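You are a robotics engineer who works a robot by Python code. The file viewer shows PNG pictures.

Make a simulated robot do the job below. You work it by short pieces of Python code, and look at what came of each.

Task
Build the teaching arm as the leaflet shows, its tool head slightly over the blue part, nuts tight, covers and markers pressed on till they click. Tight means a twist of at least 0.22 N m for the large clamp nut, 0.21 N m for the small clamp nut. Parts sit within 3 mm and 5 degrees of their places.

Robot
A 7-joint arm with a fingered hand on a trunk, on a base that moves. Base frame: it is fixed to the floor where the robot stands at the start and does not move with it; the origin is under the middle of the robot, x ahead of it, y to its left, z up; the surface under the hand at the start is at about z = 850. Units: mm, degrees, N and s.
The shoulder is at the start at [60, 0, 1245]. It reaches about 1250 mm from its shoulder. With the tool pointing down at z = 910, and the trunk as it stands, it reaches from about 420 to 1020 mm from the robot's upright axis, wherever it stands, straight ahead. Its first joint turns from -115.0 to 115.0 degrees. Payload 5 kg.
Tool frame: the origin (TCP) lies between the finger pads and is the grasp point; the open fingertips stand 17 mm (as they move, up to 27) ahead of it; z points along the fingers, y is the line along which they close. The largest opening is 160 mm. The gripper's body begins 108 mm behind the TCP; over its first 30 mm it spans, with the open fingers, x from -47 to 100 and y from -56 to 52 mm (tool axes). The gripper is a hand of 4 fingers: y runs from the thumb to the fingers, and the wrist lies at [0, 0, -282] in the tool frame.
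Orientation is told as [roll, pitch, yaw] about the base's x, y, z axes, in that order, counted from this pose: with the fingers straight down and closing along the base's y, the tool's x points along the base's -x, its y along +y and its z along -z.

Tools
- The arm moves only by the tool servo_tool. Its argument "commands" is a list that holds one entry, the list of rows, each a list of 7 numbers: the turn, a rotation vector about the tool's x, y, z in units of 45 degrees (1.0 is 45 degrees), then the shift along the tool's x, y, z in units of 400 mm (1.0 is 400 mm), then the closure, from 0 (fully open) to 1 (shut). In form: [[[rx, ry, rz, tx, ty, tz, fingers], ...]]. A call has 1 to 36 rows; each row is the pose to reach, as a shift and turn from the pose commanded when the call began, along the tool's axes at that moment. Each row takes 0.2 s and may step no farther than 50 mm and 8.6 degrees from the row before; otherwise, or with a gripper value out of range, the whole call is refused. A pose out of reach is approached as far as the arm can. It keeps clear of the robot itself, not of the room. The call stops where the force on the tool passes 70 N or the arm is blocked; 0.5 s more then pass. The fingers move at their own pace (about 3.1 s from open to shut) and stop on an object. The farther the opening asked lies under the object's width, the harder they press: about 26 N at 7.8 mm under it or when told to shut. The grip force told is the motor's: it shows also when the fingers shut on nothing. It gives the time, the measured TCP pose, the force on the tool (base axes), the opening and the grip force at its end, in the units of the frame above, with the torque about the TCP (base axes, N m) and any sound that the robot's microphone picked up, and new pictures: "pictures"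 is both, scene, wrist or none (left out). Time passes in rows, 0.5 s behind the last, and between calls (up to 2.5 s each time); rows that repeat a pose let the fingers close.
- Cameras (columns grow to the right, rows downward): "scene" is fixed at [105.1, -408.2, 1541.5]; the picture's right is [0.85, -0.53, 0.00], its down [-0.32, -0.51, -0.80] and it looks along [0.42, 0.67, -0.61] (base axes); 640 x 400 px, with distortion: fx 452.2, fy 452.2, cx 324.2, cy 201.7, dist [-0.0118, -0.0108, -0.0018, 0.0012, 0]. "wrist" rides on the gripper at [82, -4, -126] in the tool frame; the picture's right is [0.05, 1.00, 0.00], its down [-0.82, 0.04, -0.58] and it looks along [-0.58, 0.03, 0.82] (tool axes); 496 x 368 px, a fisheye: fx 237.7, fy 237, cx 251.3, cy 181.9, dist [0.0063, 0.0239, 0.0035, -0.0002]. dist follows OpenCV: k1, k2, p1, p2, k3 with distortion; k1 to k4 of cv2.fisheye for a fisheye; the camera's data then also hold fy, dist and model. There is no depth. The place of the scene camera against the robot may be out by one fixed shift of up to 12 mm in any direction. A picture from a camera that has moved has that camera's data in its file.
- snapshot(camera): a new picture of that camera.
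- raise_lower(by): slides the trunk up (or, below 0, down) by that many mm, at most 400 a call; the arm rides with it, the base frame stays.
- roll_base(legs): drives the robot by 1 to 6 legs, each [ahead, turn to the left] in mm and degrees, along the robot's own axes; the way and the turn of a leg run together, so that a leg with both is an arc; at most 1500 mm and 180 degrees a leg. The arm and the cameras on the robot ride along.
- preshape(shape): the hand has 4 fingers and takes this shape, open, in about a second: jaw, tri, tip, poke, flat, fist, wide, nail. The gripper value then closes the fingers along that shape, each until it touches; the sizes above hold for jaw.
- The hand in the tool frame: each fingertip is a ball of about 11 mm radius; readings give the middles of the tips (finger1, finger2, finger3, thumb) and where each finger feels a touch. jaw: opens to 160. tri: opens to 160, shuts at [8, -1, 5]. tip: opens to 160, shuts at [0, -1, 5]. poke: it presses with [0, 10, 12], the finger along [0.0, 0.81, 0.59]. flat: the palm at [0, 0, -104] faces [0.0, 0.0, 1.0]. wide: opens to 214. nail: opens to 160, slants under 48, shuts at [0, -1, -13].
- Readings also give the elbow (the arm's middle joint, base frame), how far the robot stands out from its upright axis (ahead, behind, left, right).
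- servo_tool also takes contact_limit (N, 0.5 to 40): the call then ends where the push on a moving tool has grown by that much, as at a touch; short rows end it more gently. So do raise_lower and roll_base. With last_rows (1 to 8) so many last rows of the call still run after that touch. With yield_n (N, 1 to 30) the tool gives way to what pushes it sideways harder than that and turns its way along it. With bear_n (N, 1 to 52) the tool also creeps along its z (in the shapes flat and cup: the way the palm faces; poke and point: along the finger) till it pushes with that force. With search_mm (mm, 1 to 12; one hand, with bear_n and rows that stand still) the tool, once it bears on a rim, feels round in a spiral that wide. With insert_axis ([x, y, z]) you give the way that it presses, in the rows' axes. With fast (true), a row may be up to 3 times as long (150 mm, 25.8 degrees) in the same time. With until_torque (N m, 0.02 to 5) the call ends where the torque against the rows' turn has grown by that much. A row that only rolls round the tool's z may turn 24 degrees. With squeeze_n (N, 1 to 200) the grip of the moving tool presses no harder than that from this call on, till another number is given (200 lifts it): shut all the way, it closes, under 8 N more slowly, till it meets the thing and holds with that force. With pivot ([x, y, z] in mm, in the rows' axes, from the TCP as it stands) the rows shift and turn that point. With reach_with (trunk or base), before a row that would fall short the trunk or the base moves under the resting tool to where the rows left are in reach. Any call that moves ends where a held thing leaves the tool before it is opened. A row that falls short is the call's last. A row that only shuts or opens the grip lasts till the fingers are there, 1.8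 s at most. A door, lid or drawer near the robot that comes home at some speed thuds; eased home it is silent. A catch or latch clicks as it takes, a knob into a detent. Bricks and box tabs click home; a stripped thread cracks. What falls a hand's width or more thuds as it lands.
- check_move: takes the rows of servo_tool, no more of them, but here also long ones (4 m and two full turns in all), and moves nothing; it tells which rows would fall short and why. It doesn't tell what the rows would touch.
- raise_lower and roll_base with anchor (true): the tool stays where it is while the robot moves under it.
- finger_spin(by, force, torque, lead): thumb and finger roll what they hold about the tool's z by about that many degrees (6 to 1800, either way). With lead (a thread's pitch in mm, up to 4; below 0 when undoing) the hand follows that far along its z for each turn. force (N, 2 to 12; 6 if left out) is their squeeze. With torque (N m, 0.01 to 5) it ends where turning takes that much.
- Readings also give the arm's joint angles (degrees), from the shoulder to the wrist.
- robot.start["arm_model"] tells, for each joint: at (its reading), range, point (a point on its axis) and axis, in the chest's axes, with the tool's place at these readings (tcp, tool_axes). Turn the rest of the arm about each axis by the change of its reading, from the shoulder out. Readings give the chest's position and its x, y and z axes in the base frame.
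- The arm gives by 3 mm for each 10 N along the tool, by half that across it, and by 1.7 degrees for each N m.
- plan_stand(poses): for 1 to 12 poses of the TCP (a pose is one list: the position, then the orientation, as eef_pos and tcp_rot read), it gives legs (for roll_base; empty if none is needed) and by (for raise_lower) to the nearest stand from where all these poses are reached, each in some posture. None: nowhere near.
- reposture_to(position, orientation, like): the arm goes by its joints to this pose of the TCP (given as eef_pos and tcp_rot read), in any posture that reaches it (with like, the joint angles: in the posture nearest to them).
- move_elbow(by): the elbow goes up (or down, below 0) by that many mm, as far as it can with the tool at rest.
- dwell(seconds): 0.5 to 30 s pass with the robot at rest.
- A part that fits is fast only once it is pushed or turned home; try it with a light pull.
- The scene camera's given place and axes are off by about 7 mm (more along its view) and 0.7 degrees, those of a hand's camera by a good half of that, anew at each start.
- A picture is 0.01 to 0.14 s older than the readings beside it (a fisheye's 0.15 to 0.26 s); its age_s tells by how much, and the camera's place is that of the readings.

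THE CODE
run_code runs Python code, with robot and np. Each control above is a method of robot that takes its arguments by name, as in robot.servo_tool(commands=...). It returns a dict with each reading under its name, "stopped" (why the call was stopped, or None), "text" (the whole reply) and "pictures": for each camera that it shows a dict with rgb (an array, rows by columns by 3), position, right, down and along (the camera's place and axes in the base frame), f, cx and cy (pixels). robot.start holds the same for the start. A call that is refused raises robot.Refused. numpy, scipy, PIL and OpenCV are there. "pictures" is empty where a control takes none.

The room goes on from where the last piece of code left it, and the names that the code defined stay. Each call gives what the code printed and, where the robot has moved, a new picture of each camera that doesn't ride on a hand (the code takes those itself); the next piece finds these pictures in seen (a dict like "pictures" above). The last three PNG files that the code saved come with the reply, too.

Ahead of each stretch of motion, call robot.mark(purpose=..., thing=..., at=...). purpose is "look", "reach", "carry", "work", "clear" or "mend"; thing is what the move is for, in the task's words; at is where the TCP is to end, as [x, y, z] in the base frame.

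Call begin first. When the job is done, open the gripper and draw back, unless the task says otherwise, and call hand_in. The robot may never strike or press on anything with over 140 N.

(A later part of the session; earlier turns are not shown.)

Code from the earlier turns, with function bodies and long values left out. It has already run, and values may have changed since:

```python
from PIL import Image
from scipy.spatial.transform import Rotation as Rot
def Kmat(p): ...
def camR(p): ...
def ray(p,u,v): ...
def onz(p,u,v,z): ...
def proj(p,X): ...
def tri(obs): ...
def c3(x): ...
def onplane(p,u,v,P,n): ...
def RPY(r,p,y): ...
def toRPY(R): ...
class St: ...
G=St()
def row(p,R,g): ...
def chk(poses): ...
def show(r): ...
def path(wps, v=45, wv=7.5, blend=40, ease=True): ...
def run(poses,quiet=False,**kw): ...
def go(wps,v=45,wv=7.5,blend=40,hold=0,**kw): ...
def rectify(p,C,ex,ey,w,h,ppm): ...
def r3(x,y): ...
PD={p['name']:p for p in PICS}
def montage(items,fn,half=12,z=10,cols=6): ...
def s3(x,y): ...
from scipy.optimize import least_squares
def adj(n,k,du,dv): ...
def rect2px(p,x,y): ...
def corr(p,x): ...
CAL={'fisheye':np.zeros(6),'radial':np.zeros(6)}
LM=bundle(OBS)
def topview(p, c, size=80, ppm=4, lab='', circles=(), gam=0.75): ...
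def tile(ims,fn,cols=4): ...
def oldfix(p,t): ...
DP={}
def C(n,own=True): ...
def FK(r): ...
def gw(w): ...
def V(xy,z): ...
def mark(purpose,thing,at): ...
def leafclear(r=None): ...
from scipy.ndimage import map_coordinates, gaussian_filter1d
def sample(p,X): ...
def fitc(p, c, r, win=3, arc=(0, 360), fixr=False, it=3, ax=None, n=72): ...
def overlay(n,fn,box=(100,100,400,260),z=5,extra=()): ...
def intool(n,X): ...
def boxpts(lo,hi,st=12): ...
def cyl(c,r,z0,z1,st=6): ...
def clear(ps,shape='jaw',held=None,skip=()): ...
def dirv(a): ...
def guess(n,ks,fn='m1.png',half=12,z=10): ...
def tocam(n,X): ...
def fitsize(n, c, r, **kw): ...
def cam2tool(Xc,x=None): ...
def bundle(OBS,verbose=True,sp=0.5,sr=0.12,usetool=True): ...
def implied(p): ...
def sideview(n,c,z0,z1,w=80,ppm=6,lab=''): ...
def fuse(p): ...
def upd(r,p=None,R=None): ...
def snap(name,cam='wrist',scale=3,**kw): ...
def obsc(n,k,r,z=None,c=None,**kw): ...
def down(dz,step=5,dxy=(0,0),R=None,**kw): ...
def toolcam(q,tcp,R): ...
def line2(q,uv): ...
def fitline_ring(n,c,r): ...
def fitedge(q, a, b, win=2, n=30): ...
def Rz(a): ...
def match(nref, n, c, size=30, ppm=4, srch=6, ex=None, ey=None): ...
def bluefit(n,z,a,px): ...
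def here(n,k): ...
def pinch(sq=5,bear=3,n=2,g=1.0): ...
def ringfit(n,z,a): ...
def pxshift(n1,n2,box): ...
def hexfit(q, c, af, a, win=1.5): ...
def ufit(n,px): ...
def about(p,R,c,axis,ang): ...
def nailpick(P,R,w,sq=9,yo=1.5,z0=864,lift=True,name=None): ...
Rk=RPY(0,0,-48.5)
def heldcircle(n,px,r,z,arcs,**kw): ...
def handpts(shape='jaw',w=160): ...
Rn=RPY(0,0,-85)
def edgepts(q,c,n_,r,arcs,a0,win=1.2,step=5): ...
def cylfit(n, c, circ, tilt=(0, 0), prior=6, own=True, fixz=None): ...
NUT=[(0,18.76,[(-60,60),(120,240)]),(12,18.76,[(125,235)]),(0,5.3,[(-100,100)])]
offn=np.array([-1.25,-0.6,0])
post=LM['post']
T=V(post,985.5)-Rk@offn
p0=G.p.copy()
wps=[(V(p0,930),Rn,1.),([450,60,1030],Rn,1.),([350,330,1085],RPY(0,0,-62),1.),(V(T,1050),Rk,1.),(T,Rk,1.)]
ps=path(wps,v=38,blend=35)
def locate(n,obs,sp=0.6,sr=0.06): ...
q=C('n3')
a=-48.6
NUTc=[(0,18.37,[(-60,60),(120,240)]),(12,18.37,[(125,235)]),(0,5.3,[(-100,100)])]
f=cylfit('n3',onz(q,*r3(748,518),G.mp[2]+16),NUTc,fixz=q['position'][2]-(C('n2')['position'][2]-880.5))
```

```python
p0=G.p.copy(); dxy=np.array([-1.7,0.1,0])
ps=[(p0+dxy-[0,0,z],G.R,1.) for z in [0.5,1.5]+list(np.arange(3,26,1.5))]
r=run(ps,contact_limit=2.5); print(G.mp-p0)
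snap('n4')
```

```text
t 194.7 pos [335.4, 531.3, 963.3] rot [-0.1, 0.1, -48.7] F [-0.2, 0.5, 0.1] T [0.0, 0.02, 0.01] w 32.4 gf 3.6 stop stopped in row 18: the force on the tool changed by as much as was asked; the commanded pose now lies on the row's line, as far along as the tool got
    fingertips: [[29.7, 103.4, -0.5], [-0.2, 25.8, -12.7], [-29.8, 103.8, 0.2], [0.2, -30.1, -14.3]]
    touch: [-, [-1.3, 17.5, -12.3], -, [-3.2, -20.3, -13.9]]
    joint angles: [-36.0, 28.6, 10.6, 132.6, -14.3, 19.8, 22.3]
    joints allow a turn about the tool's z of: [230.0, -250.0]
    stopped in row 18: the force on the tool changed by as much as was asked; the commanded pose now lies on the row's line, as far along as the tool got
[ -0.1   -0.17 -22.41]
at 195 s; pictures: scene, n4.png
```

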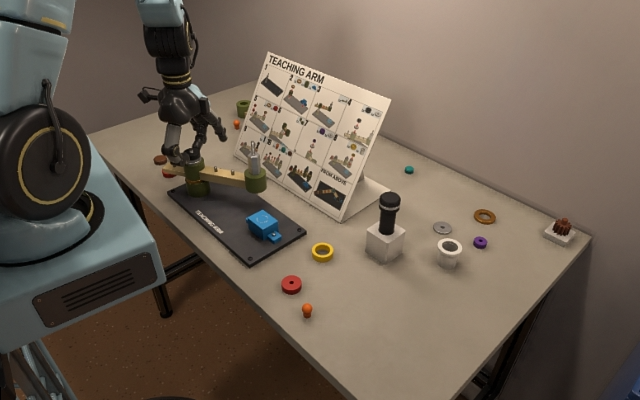

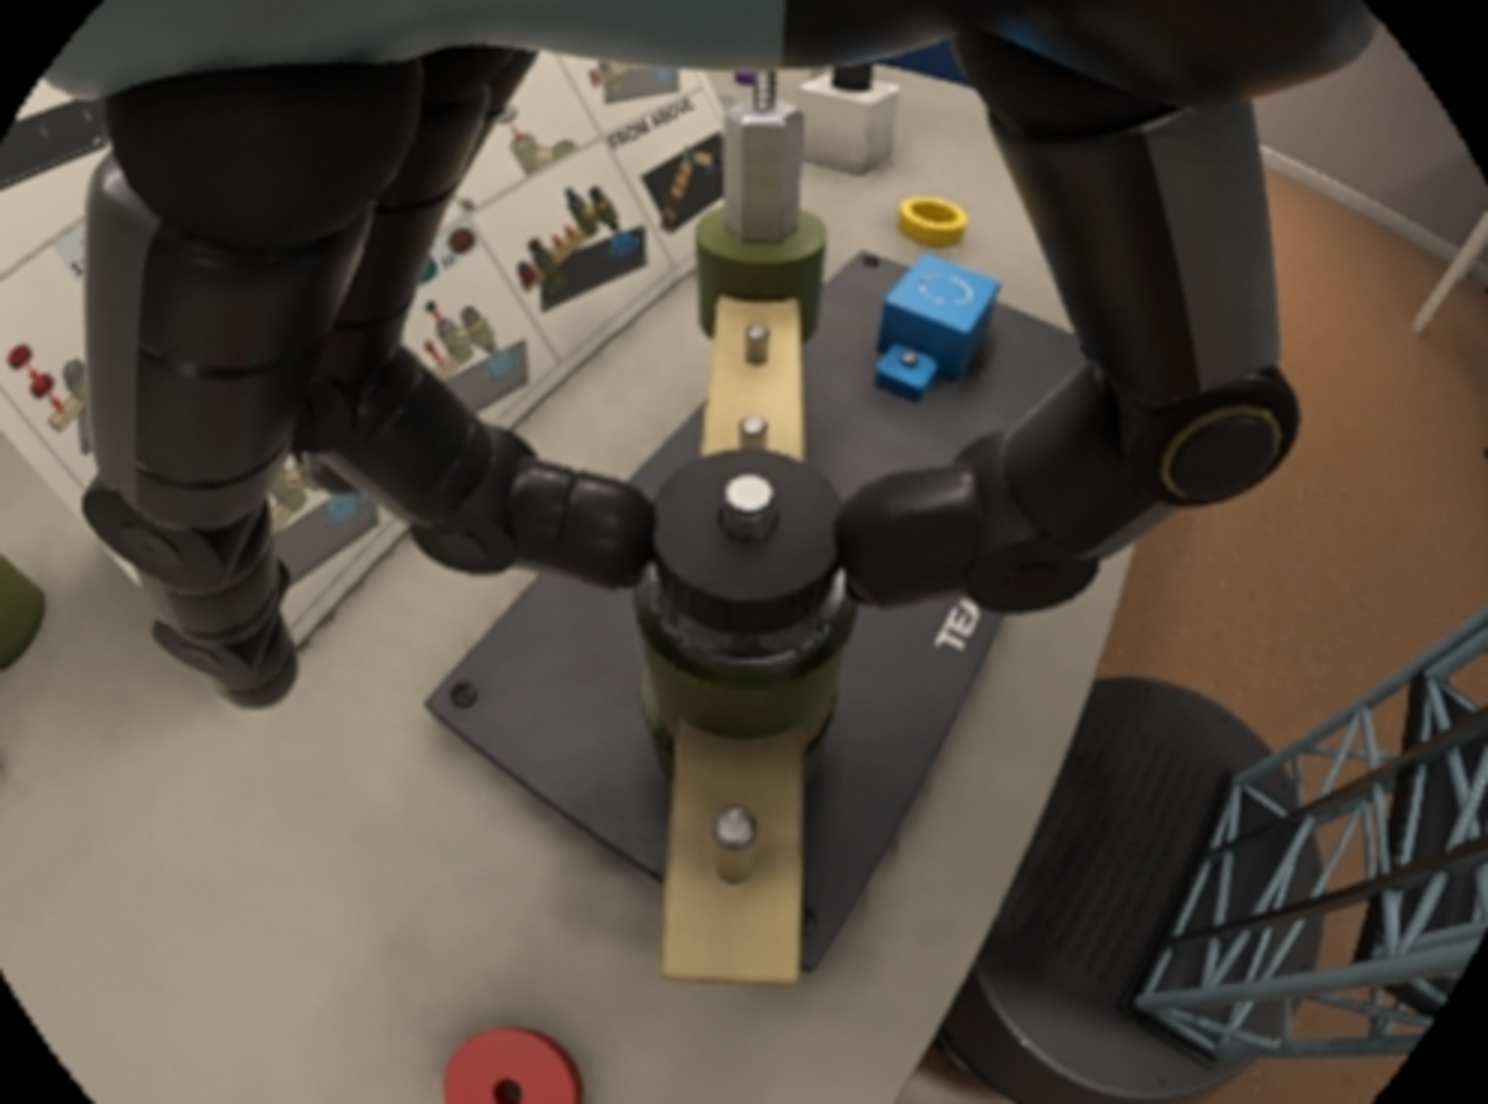

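```python
def nuttop(n,circ,zg):
    q=C(n,False); f=cylfit(n,V(G.nutxy,zg),circ,own=False,prior=1); return f
G.nutxy=post[:2].copy()
def nutz(n,r_,arcs=[(-60,60)],z0=970,xy=None):
    # height of the nut's top from its far rim, its axis being the stud's
    q=C(n); xy=post if xy is None else xy; a=toRPY(PD[n]['R'])[2]; zs=np.arange(z0-9,z0+9,0.1)
    an=np.radians(np.concatenate([np.arange(x,y,4) for x,y in arcs])+a); U=np.c_[np.cos(an),np.sin(an),0*an]*r_
    X=V(xy,0)+U[:,None,:]+zs[None,:,None]*np.array([0,0,1.]); I=np.sqrt(np.maximum(sample(q,X),0)); g=np.linalg.norm(gaussian_filter1d(I,2,axis=1,order=1),axis=2).mean(0)
    return zs[8:-8][g[8:-8].argmax()]
locate('n4',{'sc2':r3(463,695),'sc3':r3(871,260),'pin1':r3(909,357),'post':r3(748,493)})
print(nutz('n4',18.4,z0=978))
mark('work','large clamp nut',V(post,955))
r=robot.finger_spin(by=360,force=6,torque=0.25,lead=2.5); upd(r); show(r); print(G.mp)
snap('n5')
```

```text
DP [-0.31 -0.66  0.07 -0.02  0.04 -0.01] {'sc2': np.float64(0.3), 'sc3': np.float64(0.4), 'pin1': np.float64(0.3), 'post': np.float64(0.5)}
977.600000000002
t 215.6 pos [336.4, 529.1, 962.1] rot [-0.1, -0.5, 131.1] F [0.6, -0.4, 0.5] T [0.0, 0.0, 0.01] w 41.7 gf 0.0 stop None
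    mean force: [-0.23, 0.22, 0.19]
    fingertips: [[29.1, 122.4, -13.4], [0.4, 31.8, -11.3], [-30.1, 122.8, -12.8], [0.7, -35.0, -14.0]]
    joint angles: [-74.1, 32.7, -33.7, 133.0, 45.2, 25.7, 146.0]
    fingers rolled: 360.0
    strokes: 3
[336.64 528.48 961.73]
at 216 s; pictures: scene, n5.png
```

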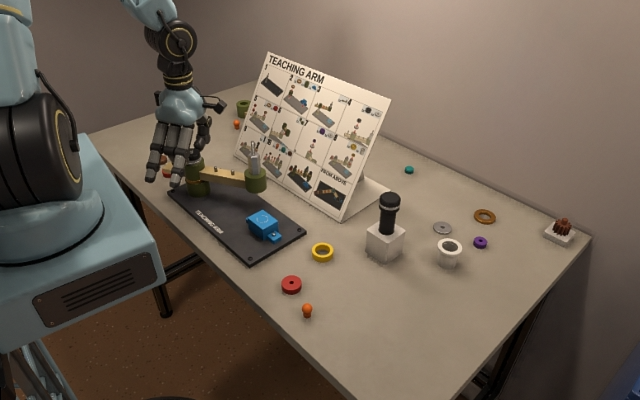

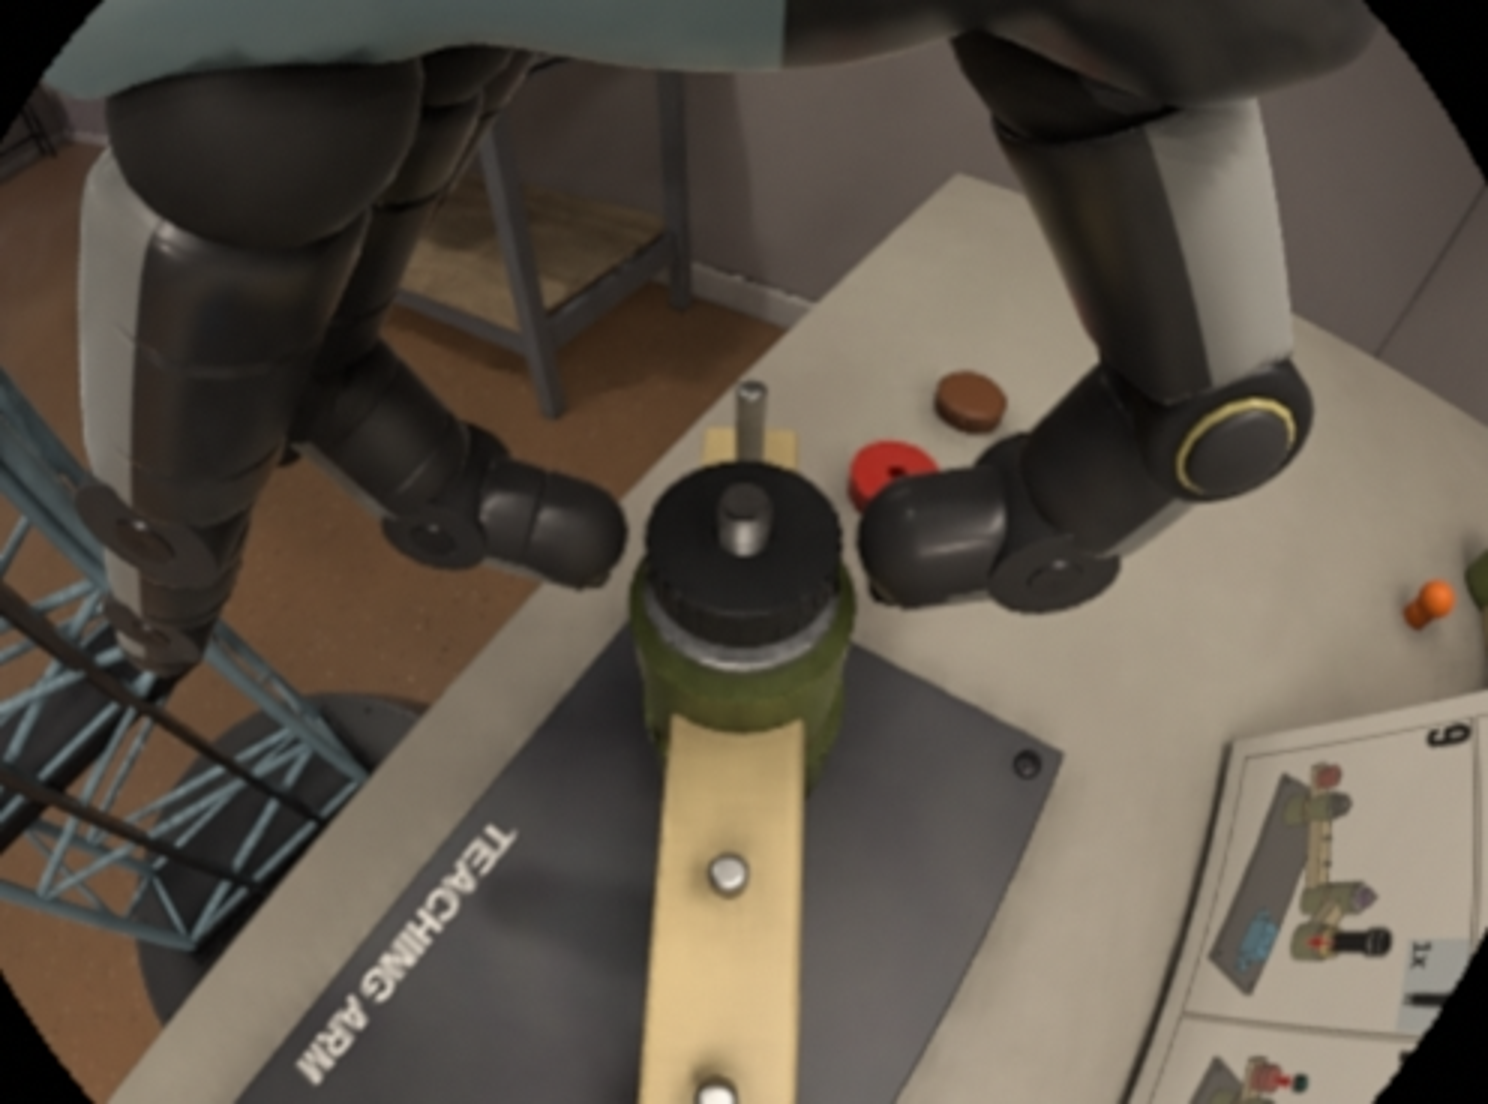

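```python
G.g=gw(42)
locate('n5',{'sc2':r3(1027,765),'or1':r3(1437,597),'post':r3(744,501),'brown':r3(972,396)})
print('nut top',nutz('n5',18.4,z0=975,arcs=[(-60,-15),(15,60)]))
OB={'w3':r3(724,875),'w4':r3(731,831),'n3':r3(740,858),'n4':r3(735,827),'n5':r3(752,390)}
locate('w4',{'sc2':r3(455,693),'sc3':r3(877,256),'pin1':r3(917,351),'post':r3(750,472)})
print('tail pin',tri([(C(n),*uv) for n,uv in OB.items()]))
print('pinA',tri([(C('w4'),*r3(755,412)),(C('n4'),*r3(753,426)),(C('n5'),*r3(728,874))]))
print('pinB',tri([(C('w3'),*r3(752,407)),(C('w4'),*r3(760,317)),(C('n3'),*r3(759,390)),(C('n4'),*r3(757,331)),(C('n5'),*r3(716,1100))]))
for n in('n4','n5'):
    print(n,cylfit(n,V(post,977 if n=='n4' else 975),NUTc[:1]+([NUTc[1]]),prior=1)[0])
tile([sideview(n,post,940,995,w=70,ppm=10) for n in('w4','n4','n5')],'t1.png')
```

```text
DP [-0.09  0.65  0.8  -0.04  0.1   0.03] {'sc2': np.float64(0.2), 'or1': np.float64(1.1), 'post': np.float64(0.3), 'brown': np.float64(1.3)}
nut top 975.7000000000022
DP [-0.11 -0.98  0.17 -0.04  0.04  0.01] {'sc2': np.float64(0.6), 'sc3': np.float64(0.3), 'pin1': np.float64(0.3), 'post': np.float64(0.7)}
tail pin (array([299.21, 571.53, 963.43]), [0.5498888594554476, 0.1818288833843027, 0.5176297895889966, 0.1672423916952907, 0.028288792504264672])
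pinA (array([374.62, 486.35, 945.27]), [0.26199595347046023, 0.1219357534298147, 0.15363805145671963])
pinB (array([403.06, 454.31, 946.05]), [0.6457455591467355, 0.3372645401887212, 0.630772114684948, 0.30047540608258305, 0.1439507035496769])
n4 [335.32 530.67 978.76]
n5 [336.04 529.61 975.72]
at 216 s; pictures: none, as the robot has not moved
```

```python
G.yaw=131.1
def spinpath(y0,y1,pf,gf,step=24):
    n=int(np.ceil(abs(y1-y0)/step)); return [(pf(t),RPY(0,0,y0+(y1-y0)*t),gf(t)) for t in np.linspace(0,1,n+1)[1:]]
def row(p,R,g):
    rv=Rot.from_matrix(G.R.T@R).as_rotvec(degrees=True)/45
    return [*map(float,rv),*map(float,G.R.T@(np.array(p)-G.p)/400),float(g)]
def rollrows(angs,shifts,gs):
    # pure rolls about the tool's z (degrees, + is clockwise from above), shifts in base axes
    return [[0.,0.,float(a)/45,*map(float,G.R.T@np.array(s_,float)/400),float(g)] for a,s_,g in zip(angs,shifts,gs)]
def rollrun(rows,quiet=False,**kw):
    r=robot.servo_tool(commands=[rows],**kw); upd(r); G.g=rows[-1][6]
    if not quiet: show(r)
    return r
n=16; t=np.linspace(0,1,n+1)[1:]; angs=-362*t
tgt=V(post,978)+RPY(0,0,133)@np.array([0,1.,0])
sh=[(tgt-G.p)*[1,1,0]*k+[0,0,np.interp(k,[0,0.15,0.7,1],[0,36,36,tgt[2]-G.p[2]])]+dirv(131.45)*np.interp(k,[0,0.15,0.4,0.55],[0,10,10,0]) for k in t]
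print(robot.check_move(commands=[rollrows(angs,sh,[gw(46)]*n)])['text'])
print(toRPY(G.R))
```

```text
every row is in reach
fingertips at the last pose, as now bent (base frame): [[266.0, 423.0, 991.0], [311.0, 507.0, 989.0], [224.0, 466.0, 993.0], [360.0, 552.0, 992.0]]
[ -0.11  -0.5  131.23]
at 216 s; pictures: scene
```

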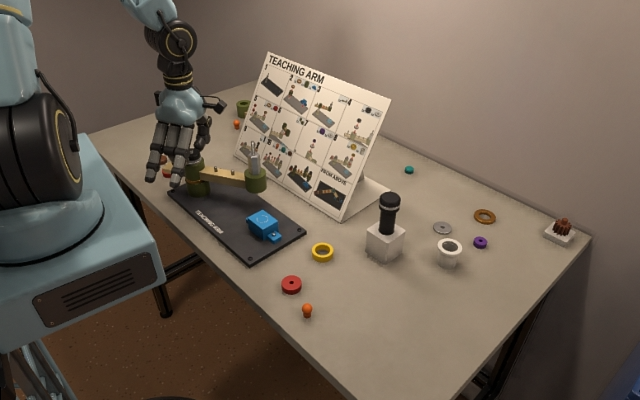

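```python
r=robot.preshape(shape='tip'); upd(r); G.g=0.
r=rollrun(rollrows(angs,sh,[gw(46)]*n)); print(G.mp-tgt,toRPY(G.mR))
snap('n6')
```

```text
Traceback (most recent call last):
  File "code80", line 3, in <module>
    r=rollrun(rollrows(angs,sh,[gw(46)]*n)); print(G.mp-tgt,toRPY(G.mR))
  File "code79", line 12, in rollrun
    r=robot.servo_tool(commands=[rows],**kw); upd(r); G.g=rows[-1][6]
Refused: row 1 steps farther than a row can; nothing moved
at 217 s; pictures: scene
```

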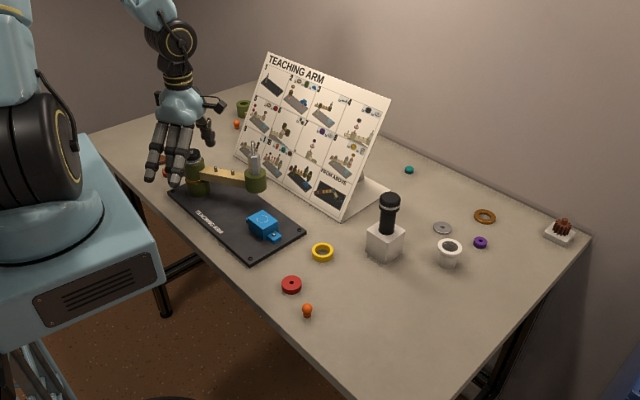

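```python
up=np.array([0,0,36.])+dirv(131.45)*9; end=tgt-G.p
angs=[-8,-16.5,-25]; sh=[up*0.35,up*0.8,up]
for a in np.linspace(-25,-337,14)[1:]: angs.append(a); sh.append(up)
for a,k,kz in ((-345.5,0.7,0.2),(-354,1,0.6),(-362,1,1)): angs.append(a); sh.append(np.r_[(up+(end-up)*k)[:2],(up+(end-up)*kz)[2]])
angs[3:16]=list(np.linspace(-25,-336.5,14)[1:]); angs[16:]=[-345,-353.5,-362]
r=rollrun(rollrows(angs,sh,[gw(46)]*len(angs))); print(G.mp-tgt,toRPY(G.mR))
snap('n6')
```

```text
t 221.2 pos [333.7, 529.3, 977.3] rot [0.2, -0.4, 133.0] F [0.2, 0.5, -0.8] T [-0.02, 0.0, -0.02] w 45.8 gf 0.1 stop None
    fingertips: [[29.6, 125.2, -14.6], [-0.1, 32.9, 6.9], [-30.2, 124.0, -14.9], [0.5, -35.7, 4.6]]
    joint angles: [-3.7, 36.1, 48.3, 132.9, -52.8, 32.9, -124.7]
    joints allow a turn about the tool's z of: [360.0, -60.0]
[-1.   -0.47 -0.41] [  0.19  -0.43 133.09]
at 221 s; pictures: scene, n6.png
```

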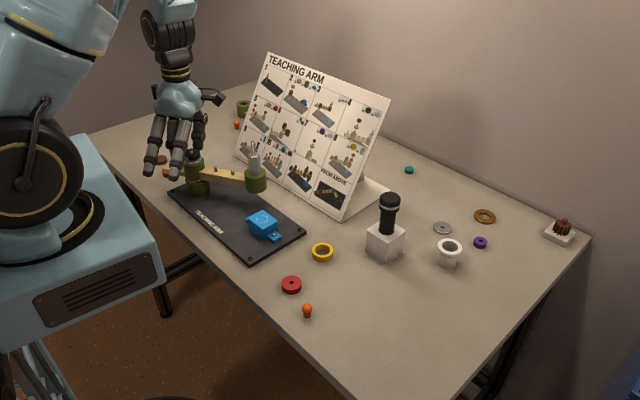

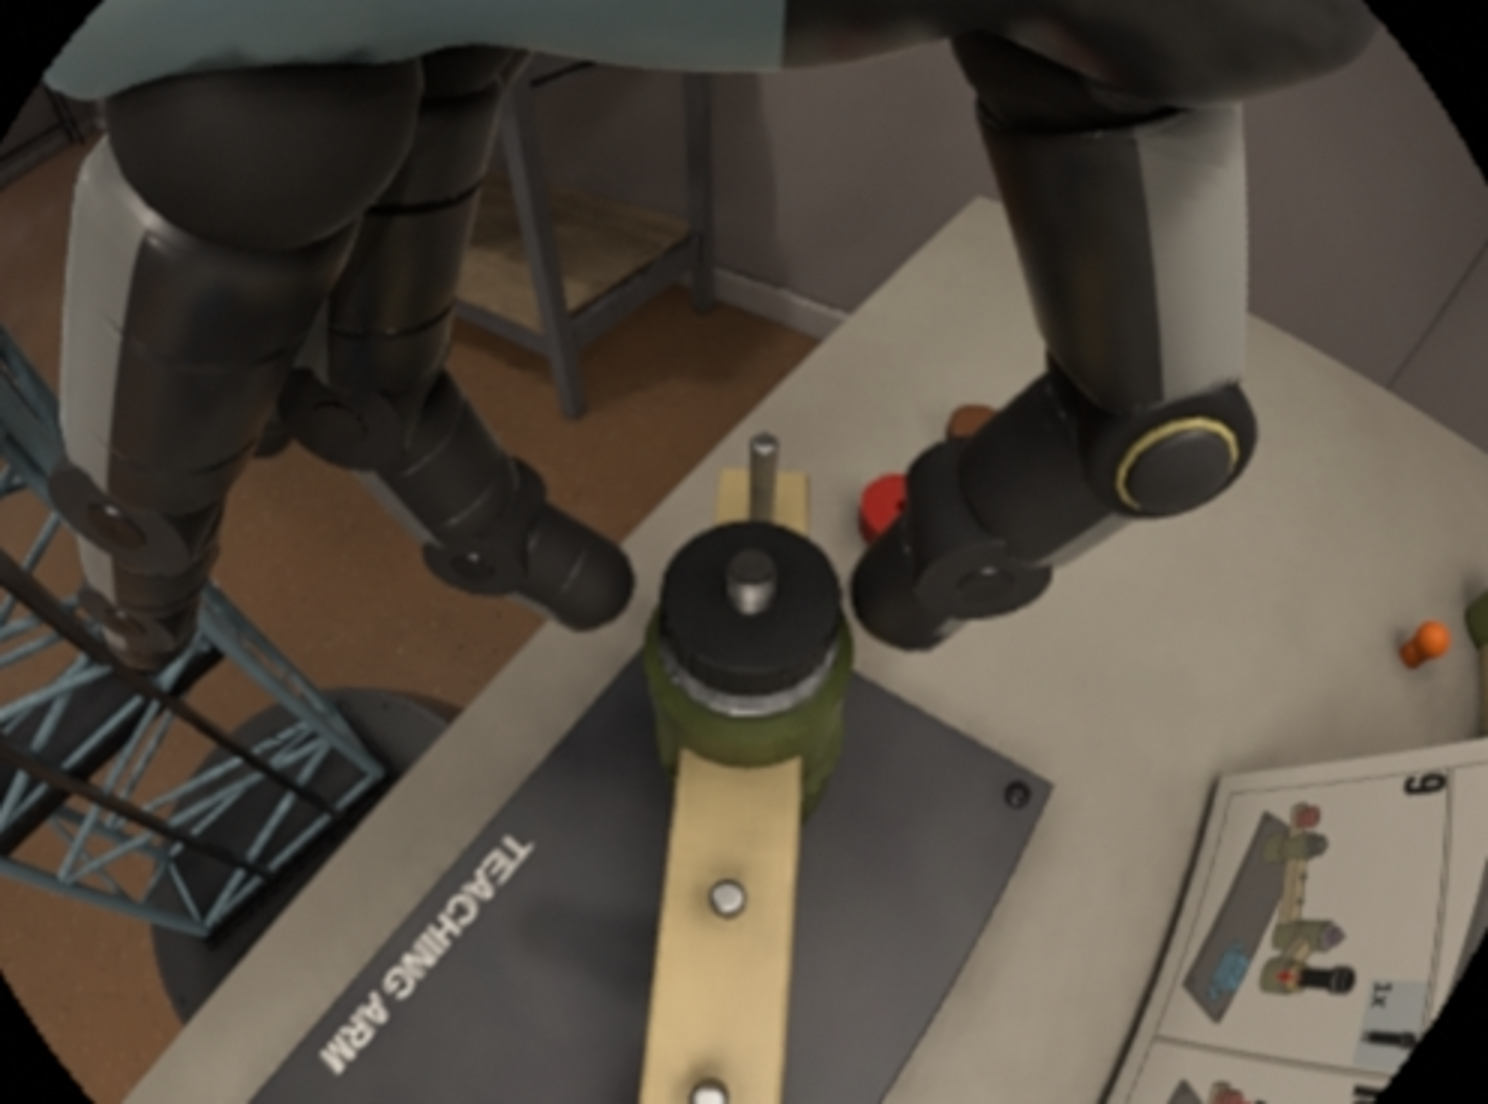

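```python
def yawnow(): return toRPY(G.mR)[2]
def stroke(c,z,ang,sq=8,tq=0.15,step=24,w=46):
    d=V(c,z)-G.p; n=int(np.ceil(ang/step)); y0=yawnow()
    rows=rollrows([0,0],[d,d],[gw(w),1.])+rollrows(np.linspace(0,ang,n+1)[1:],[d]*n,[1.]*n)
    r=rollrun(rows,squeeze_n=sq,until_torque=tq); turned=(y0-yawnow())%360
    print('turned',round(turned,1)); return r,turned
def back(ang,w=46):
    n=int(np.ceil(ang/24)); z=np.zeros(3)
    return rollrun(rollrows([0],[z],[gw(w)])+rollrows(-np.linspace(0,ang,n+1)[1:],[z]*n,[gw(w)]*n),quiet=True)
r,tn=stroke(post,975.5,238)
snap('n7')
```

```text
t 224.8 pos [336.9, 529.5, 975.3] rot [-0.6, 0.3, -105.5] F [1.3, -2.5, 0.1] T [-0.02, -0.02, 0.02] w 31.5 gf 8.4 stop None
    fingertips: [[29.5, 95.8, 3.8], [0.8, 26.1, 6.2], [-29.9, 94.8, 3.4], [0.6, -28.1, 4.0]]
    touch: [-, [0.7, 17.8, 5.9], -, [-0.7, -16.9, 4.1]]
    joint angles: [-53.2, 26.9, -9.5, 132.8, 13.6, 21.1, 52.1]
    joints allow a turn about the tool's z of: [170.0, -300.0]
turned 238.6
at 225 s; pictures: scene, n7.png
```

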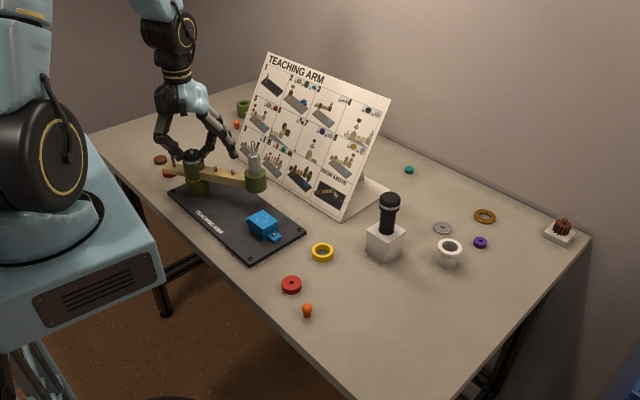

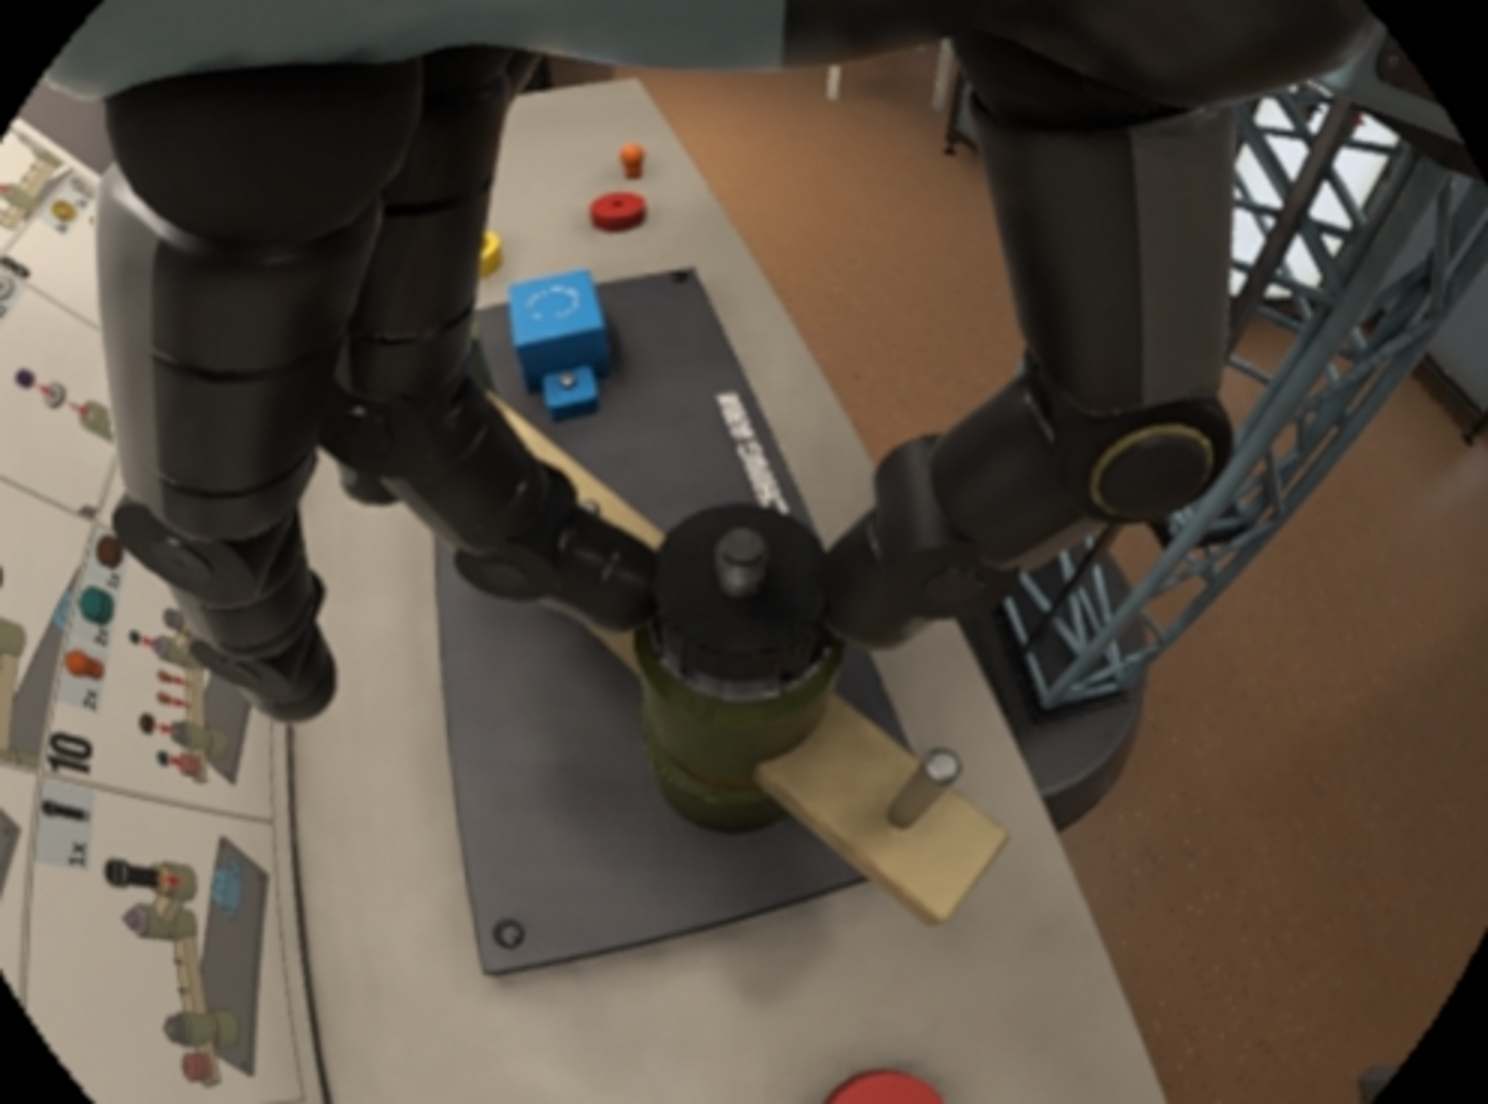

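```python
LM['tailpin']=np.array([299.2,571.5,963.4]); LM['pinA']=np.array([374.6,486.35,945.3]); LM['pinB']=np.array([403.1,454.3,945.8])
locate('n7',{'sc2':r3(509,934),'tailpin':r3(942,767),'pin1':r3(568,379),'red2':r3(617,204),'post':r3(742,545)})
locate('n6',{'sc2':r3(1017,795),'tailpin':r3(765,443),'pinA':r3(727,898),'post':r3(753,565)})
print([nutz(n,18.4,z0=974,arcs=[(-50,-15),(15,50)]) for n in('n5','n6','n7')])
back(238)
snap('n8',scale=0)
locate('n8',{k:tuple(proj(C('n8'),LM[k])[0]) for k in('sc2',)})
print(nutz('n8',18.4,z0=974,arcs=[(-50,-15),(15,50)]))
r,tn=stroke(post,974,238)
snap('n9')
```

```text
DP [-1.37 -0.44 -3.17  0.13  0.2  -4.25] {'sc2': np.float64(2.5), 'tailpin': np.float64(5.9), 'pin1': np.float64(12.6), 'red2': np.float64(15.8), 'post': np.float64(0.8)}
DP [ 0.65  1.43  0.79 -0.04  0.03 -0.04] {'sc2': np.float64(0.3), 'tailpin': np.float64(0.3), 'pinA': np.float64(0.5), 'post': np.float64(0.3)}
[np.float64(975.7000000000024), np.float64(975.5000000000024), np.float64(975.4000000000024)]
DP [0. 0. 0. 0. 0. 0.] {'sc2': np.float64(0.0)}
974.6000000000022
t 232.4 pos [336.9, 529.5, 973.6] rot [-0.4, 0.3, -105.2] F [1.5, 1.7, 0.2] T [0.05, -0.04, 0.01] w 31.9 gf 7.6 stop None
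    fingertips: [[29.1, 95.1, 4.9], [-0.1, 26.3, 5.8], [-30.0, 94.9, 4.3], [0.4, -27.5, 2.8]]
    touch: [-, [1.0, 17.8, 6.2], -, [-1.5, -17.5, 2.9]]
    joint angles: [-52.8, 27.0, -9.0, 132.9, 13.0, 20.7, 52.5]
    joints allow a turn about the tool's z of: [170.0, -300.0]
turned 238.8
at 232 s; pictures: scene, n9.png
```

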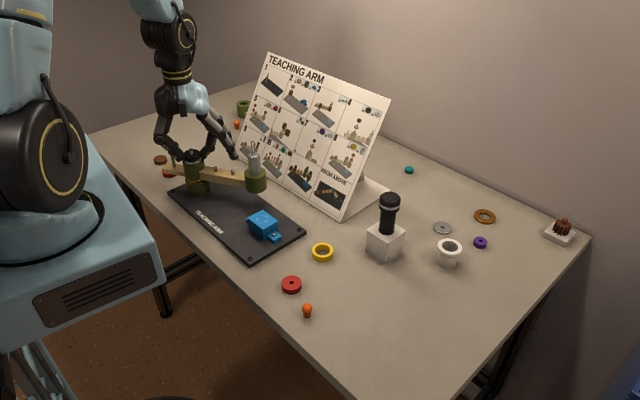

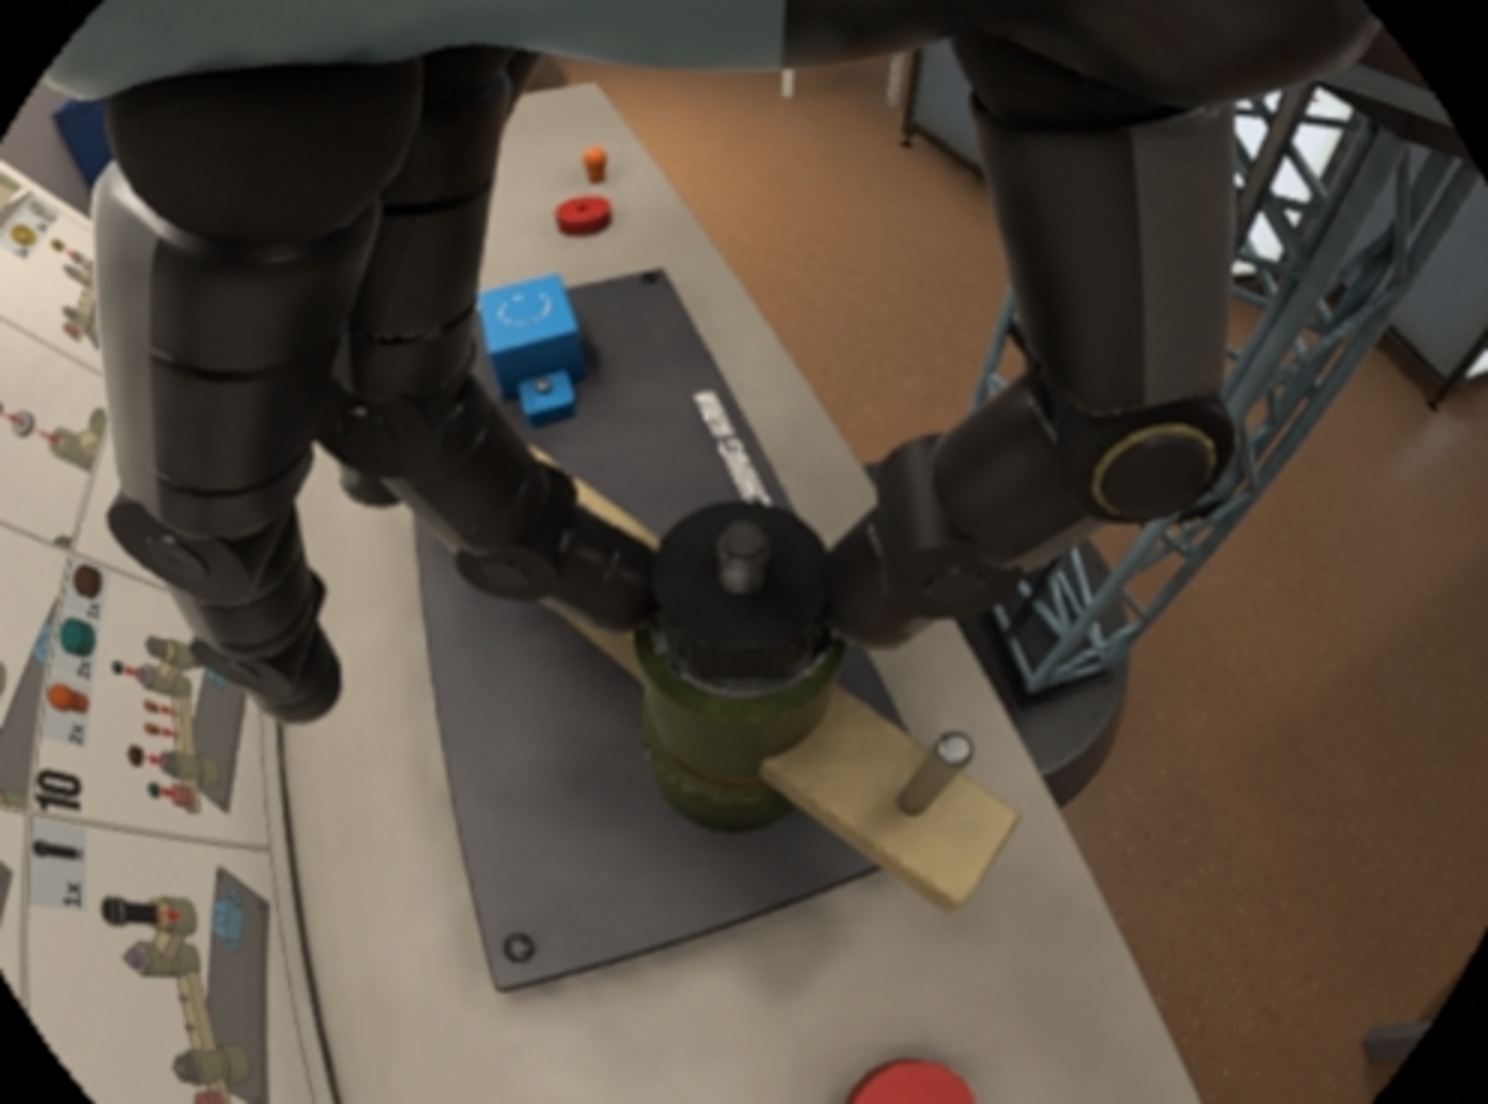

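```python
locate('n9',{'sc2':r3(519,948),'tailpin':r3(955,748),'pin1':r3(544,383),'red2':r3(582,208),'post':r3(743,537)})
a=[robot.snapshot(camera='wrist') for i in range(3)]
print([x['pictures']['wrist']['age_s'] for x in a],PD['n7']['age_s'],PD['n9']['age_s'])
print(toRPY(implied(PD['n7']['raw'])[1]),toRPY(implied(PD['n9']['raw'])[1]),toRPY(implied(a[-1]['pictures']['wrist'])[1]))
snap('n10',scale=0); print(pxshift('n9','n10',(100,20,200,120)))
Image.fromarray(np.hstack([PD['n7']['rgb'],PD['n9']['rgb'],PD['n10']['rgb']])[::-1,::-1]).save('t1.png')
```

```text
DP [-0.66 -0.85 -0.91  0.03  0.2  -2.13] {'sc2': np.float64(1.1), 'tailpin': np.float64(2.7), 'pin1': np.float64(6.9), 'red2': np.float64(8.2), 'post': np.float64(0.6)}
[0.224, 0.224, 0.224] 0.219 0.224
[  -0.52    0.34 -105.41] [  -0.46    0.46 -105.31] [  -0.46    0.46 -105.31]
[0.01 0.01]
at 232 s; pictures: t1.png
```

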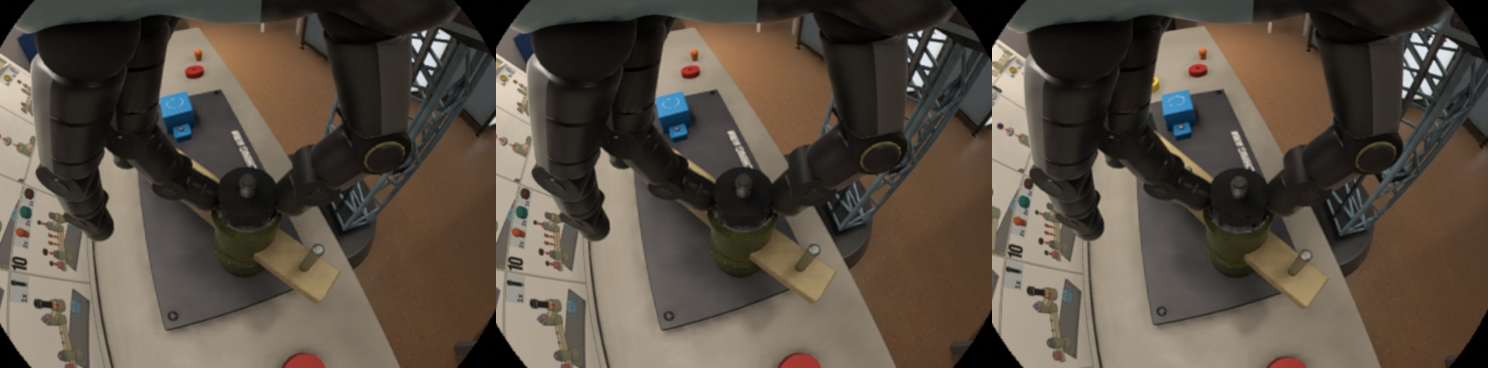

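```python
tn=238.8
for i in range(5):
    back(238)
    r,tn=stroke(post,973,238)
    if r['stopped']: break
print(i,yawnow())
snap('n11')
```

```text
t 239.3 pos [337.2, 529.7, 972.5] rot [-0.4, 0.5, -105.7] F [2.4, -0.5, 0.3] T [0.01, -0.02, 0.04] w 30.9 gf 8.2 stop None
    fingertips: [[30.2, 94.8, 3.8], [-0.4, 25.3, 5.8], [-30.0, 108.2, -0.9], [0.5, -27.8, 4.1]]
    touch: [-, [-0.1, 17.9, 7.2], -, [-0.6, -17.9, 3.9]]
    joint angles: [-52.7, 27.1, -8.9, 132.9, 13.4, 20.5, 52.4]
    joints allow a turn about the tool's z of: [170.0, -300.0]
turned 239.3
t 246.8 pos [337.4, 529.6, 972.0] rot [-0.4, 0.5, -105.5] F [2.9, -0.9, -0.1] T [0.01, -0.05, 0.04] w 29.7 gf 6.9 stop None
    fingertips: [[30.6, 93.0, 3.2], [-0.6, 26.2, 5.4], [-29.9, 94.9, 4.0], [-0.3, -28.3, 3.5]]
    touch: [-, [-0.6, 17.3, 7.2], -, [0.2, -16.7, 4.4]]
    joint angles: [-52.6, 27.1, -8.6, 132.7, 12.7, 20.8, 53.0]
    joints allow a turn about the tool's z of: [170.0, -300.0]
turned 238.7
t 253.9 pos [336.3, 529.5, 972.2] rot [-0.4, 0.3, -105.2] F [0.7, 2.0, -0.1] T [0.01, -0.02, 0.09] w 31.9 gf 8.4 stop None
    fingertips: [[29.4, 95.1, 4.0], [0.2, 25.5, 6.9], [-30.3, 95.8, 3.8], [0.3, -27.1, 4.0]]
    touch: [-, [0.2, 17.8, 6.5], -, [1.3, -17.9, 4.0]]
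    joint angles: [-52.4, 27.2, -8.5, 132.8, 12.5, 20.7, 53.0]
    joints allow a turn about the tool's z of: [170.0, -300.0]
turned 238.8
t 261.8 pos [336.5, 531.4, 971.7] rot [-0.1, 0.3, -104.4] F [0.4, -0.5, 0.0] T [0.01, -0.02, 0.15] w 31.6 gf 7.4 stop stopped in row 12: the torque grew by the amount asked; the commanded pose is now the measured one
    fingertips: [[29.6, 101.9, 2.4], [0.5, 25.8, 5.7], [-29.4, 94.6, 4.0], [0.1, -27.9, 3.9]]
    touch: [-, [-0.7, 17.8, 7.2], -, [2.0, -17.6, 2.9]]
    joint angles: [-52.4, 27.1, -8.3, 132.7, 11.5, 20.6, 53.3]
    joints allow a turn about the tool's z of: [170.0, -300.0]
    stopped in row 12: the torque grew by the amount asked; the commanded pose is now the measured one
turned 237.8
3 -104.4530787577657
at 262 s; pictures: scene, n11.png
```

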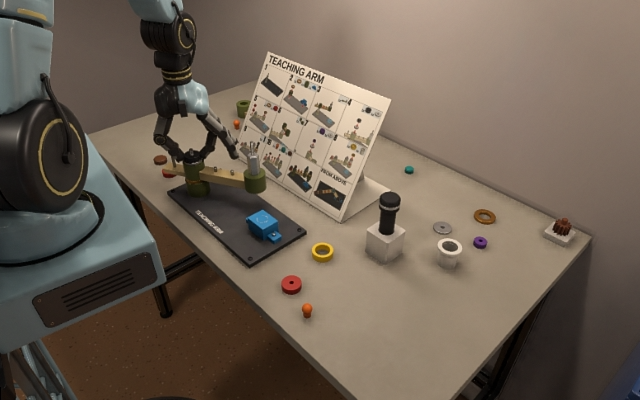

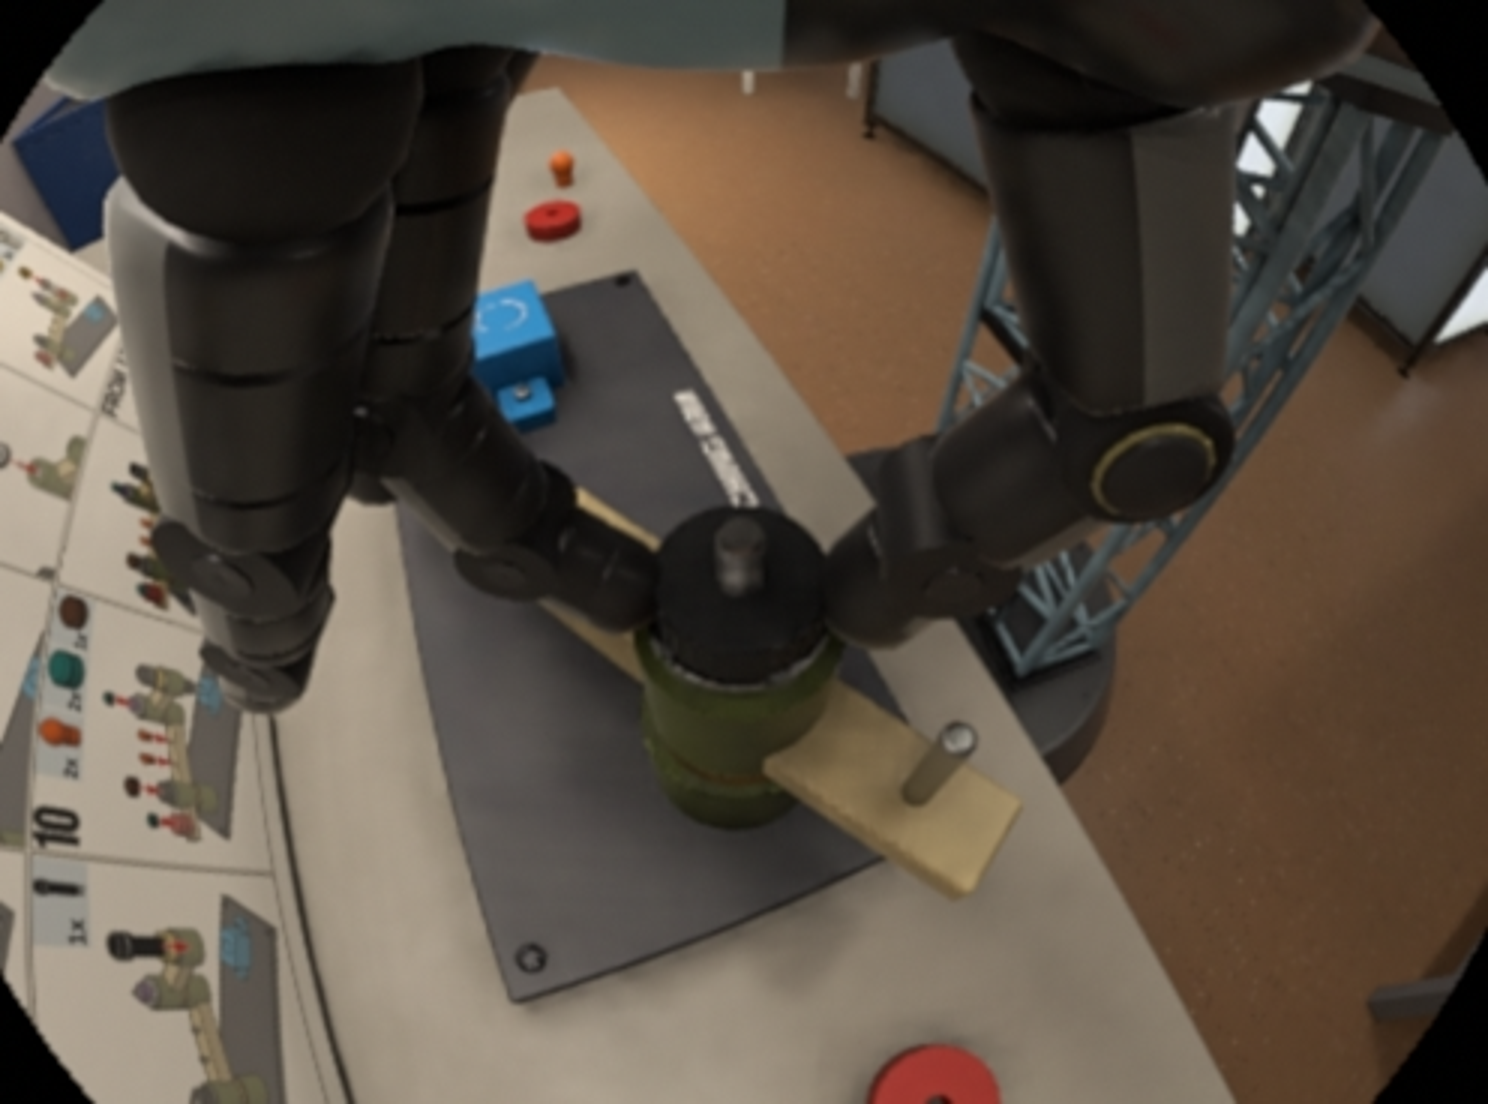

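```python
back(96)
d=V(post,972.3)-G.p; y0=yawnow()
r=rollrun(rollrows([0,0],[d,d],[gw(46),1.]),squeeze_n=22)
z=np.zeros(3); n=30
r=rollrun(rollrows(np.arange(1,n+1)*2.5,[z]*n,[1.]*n),until_torque=0.27); print('turned',(y0-yawnow())%360)
```

```text
t 266.6 pos [336.2, 530.2, 973.0] rot [0.4, 0.0, -8.9] F [0.4, -1.1, 0.3] T [0.03, 0.0, 0.05] w 29.1 gf 21.7 stop None
    fingertips: [[30.5, 103.1, 1.1], [-0.4, 24.4, 6.3], [-30.1, 96.1, 4.2], [-0.2, -27.4, 4.0]]
    touch: [-, [0.2, 17.7, 6.9], -, [1.2, -16.9, 4.0]]
    joint angles: [-31.7, 27.7, 15.1, 133.0, -19.2, 20.9, -13.3]
    joints allow a turn about the tool's z of: [270.0, -200.0]
t 267.7 pos [336.2, 530.3, 972.7] rot [0.4, 0.2, -13.5] F [-0.6, -1.8, -0.1] T [-0.03, 0.0, 0.16] w 29.0 gf 21.4 stop stopped in row 4: the torque grew by the amount asked; the commanded pose is now the measured one
    fingertips: [[30.5, 103.1, 1.1], [-0.4, 24.4, 6.3], [-29.6, 93.7, 5.2], [-0.2, -27.4, 4.0]]
    touch: [-, [-0.9, 18.3, 5.2], -, [1.1, -16.6, 4.0]]
    joint angles: [-32.6, 27.6, 14.1, 133.0, -17.8, 20.7, -10.2]
    joints allow a turn about the tool's z of: [260.0, -210.0]
    stopped in row 4: the torque grew by the amount asked; the commanded pose is now the measured one
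turned 4.829255254209244
at 268 s; pictures: scene
```

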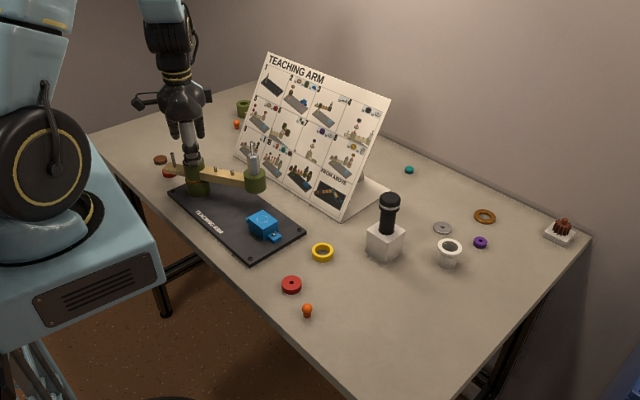

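```python
y0=yawnow(); z=np.zeros(3)
r=rollrun(rollrows([1,2,3,3,3],[z]*5,[1.]*5)); print('turned',(y0-yawnow())%360)
r=robot.dwell(seconds=0.5); print(r['ft_torque'],r['text'][-300:])
```

```text
t 268.8 pos [336.3, 530.3, 972.8] rot [0.4, 0.2, -16.1] F [0.3, -0.6, 0.0] T [-0.02, 0.04, 0.33] w 29.1 gf 22.2 stop None
    mean force: [-0.15, -1.24, -0.2]
    fingertips: [[30.5, 103.1, 1.1], [-0.4, 24.4, 6.3], [-29.6, 93.7, 5.2], [-0.2, -27.4, 4.0]]
    touch: [-, [-0.2, 18.5, 6.0], -, [0.3, -17.0, 3.4]]
    joint angles: [-33.0, 27.5, 13.5, 133.0, -16.9, 20.7, -8.4]
    joints allow a turn about the tool's z of: [260.0, -210.0]
turned 2.7145992391827374
[0.03, 0.02, 0.33]  20.7, -8.4]
elbow: [240.1, 344.8, 1668.3]
trunk travel left (down, up): [-601.0, 389.0]
robot x, y, heading: [-23.3, 172.0, 4.6]
stands out: [464.0, 310.0, 454.0, 350.0]
chest position: [-24.1, 169.9, 1245.7]
chest axes: [[0.9968, 0.0799, -0.0001], [-0.0799, 0.9968, -0.0002], [0.0001, 0.0002, 1.0]]
at 269 s; pictures: scene
```

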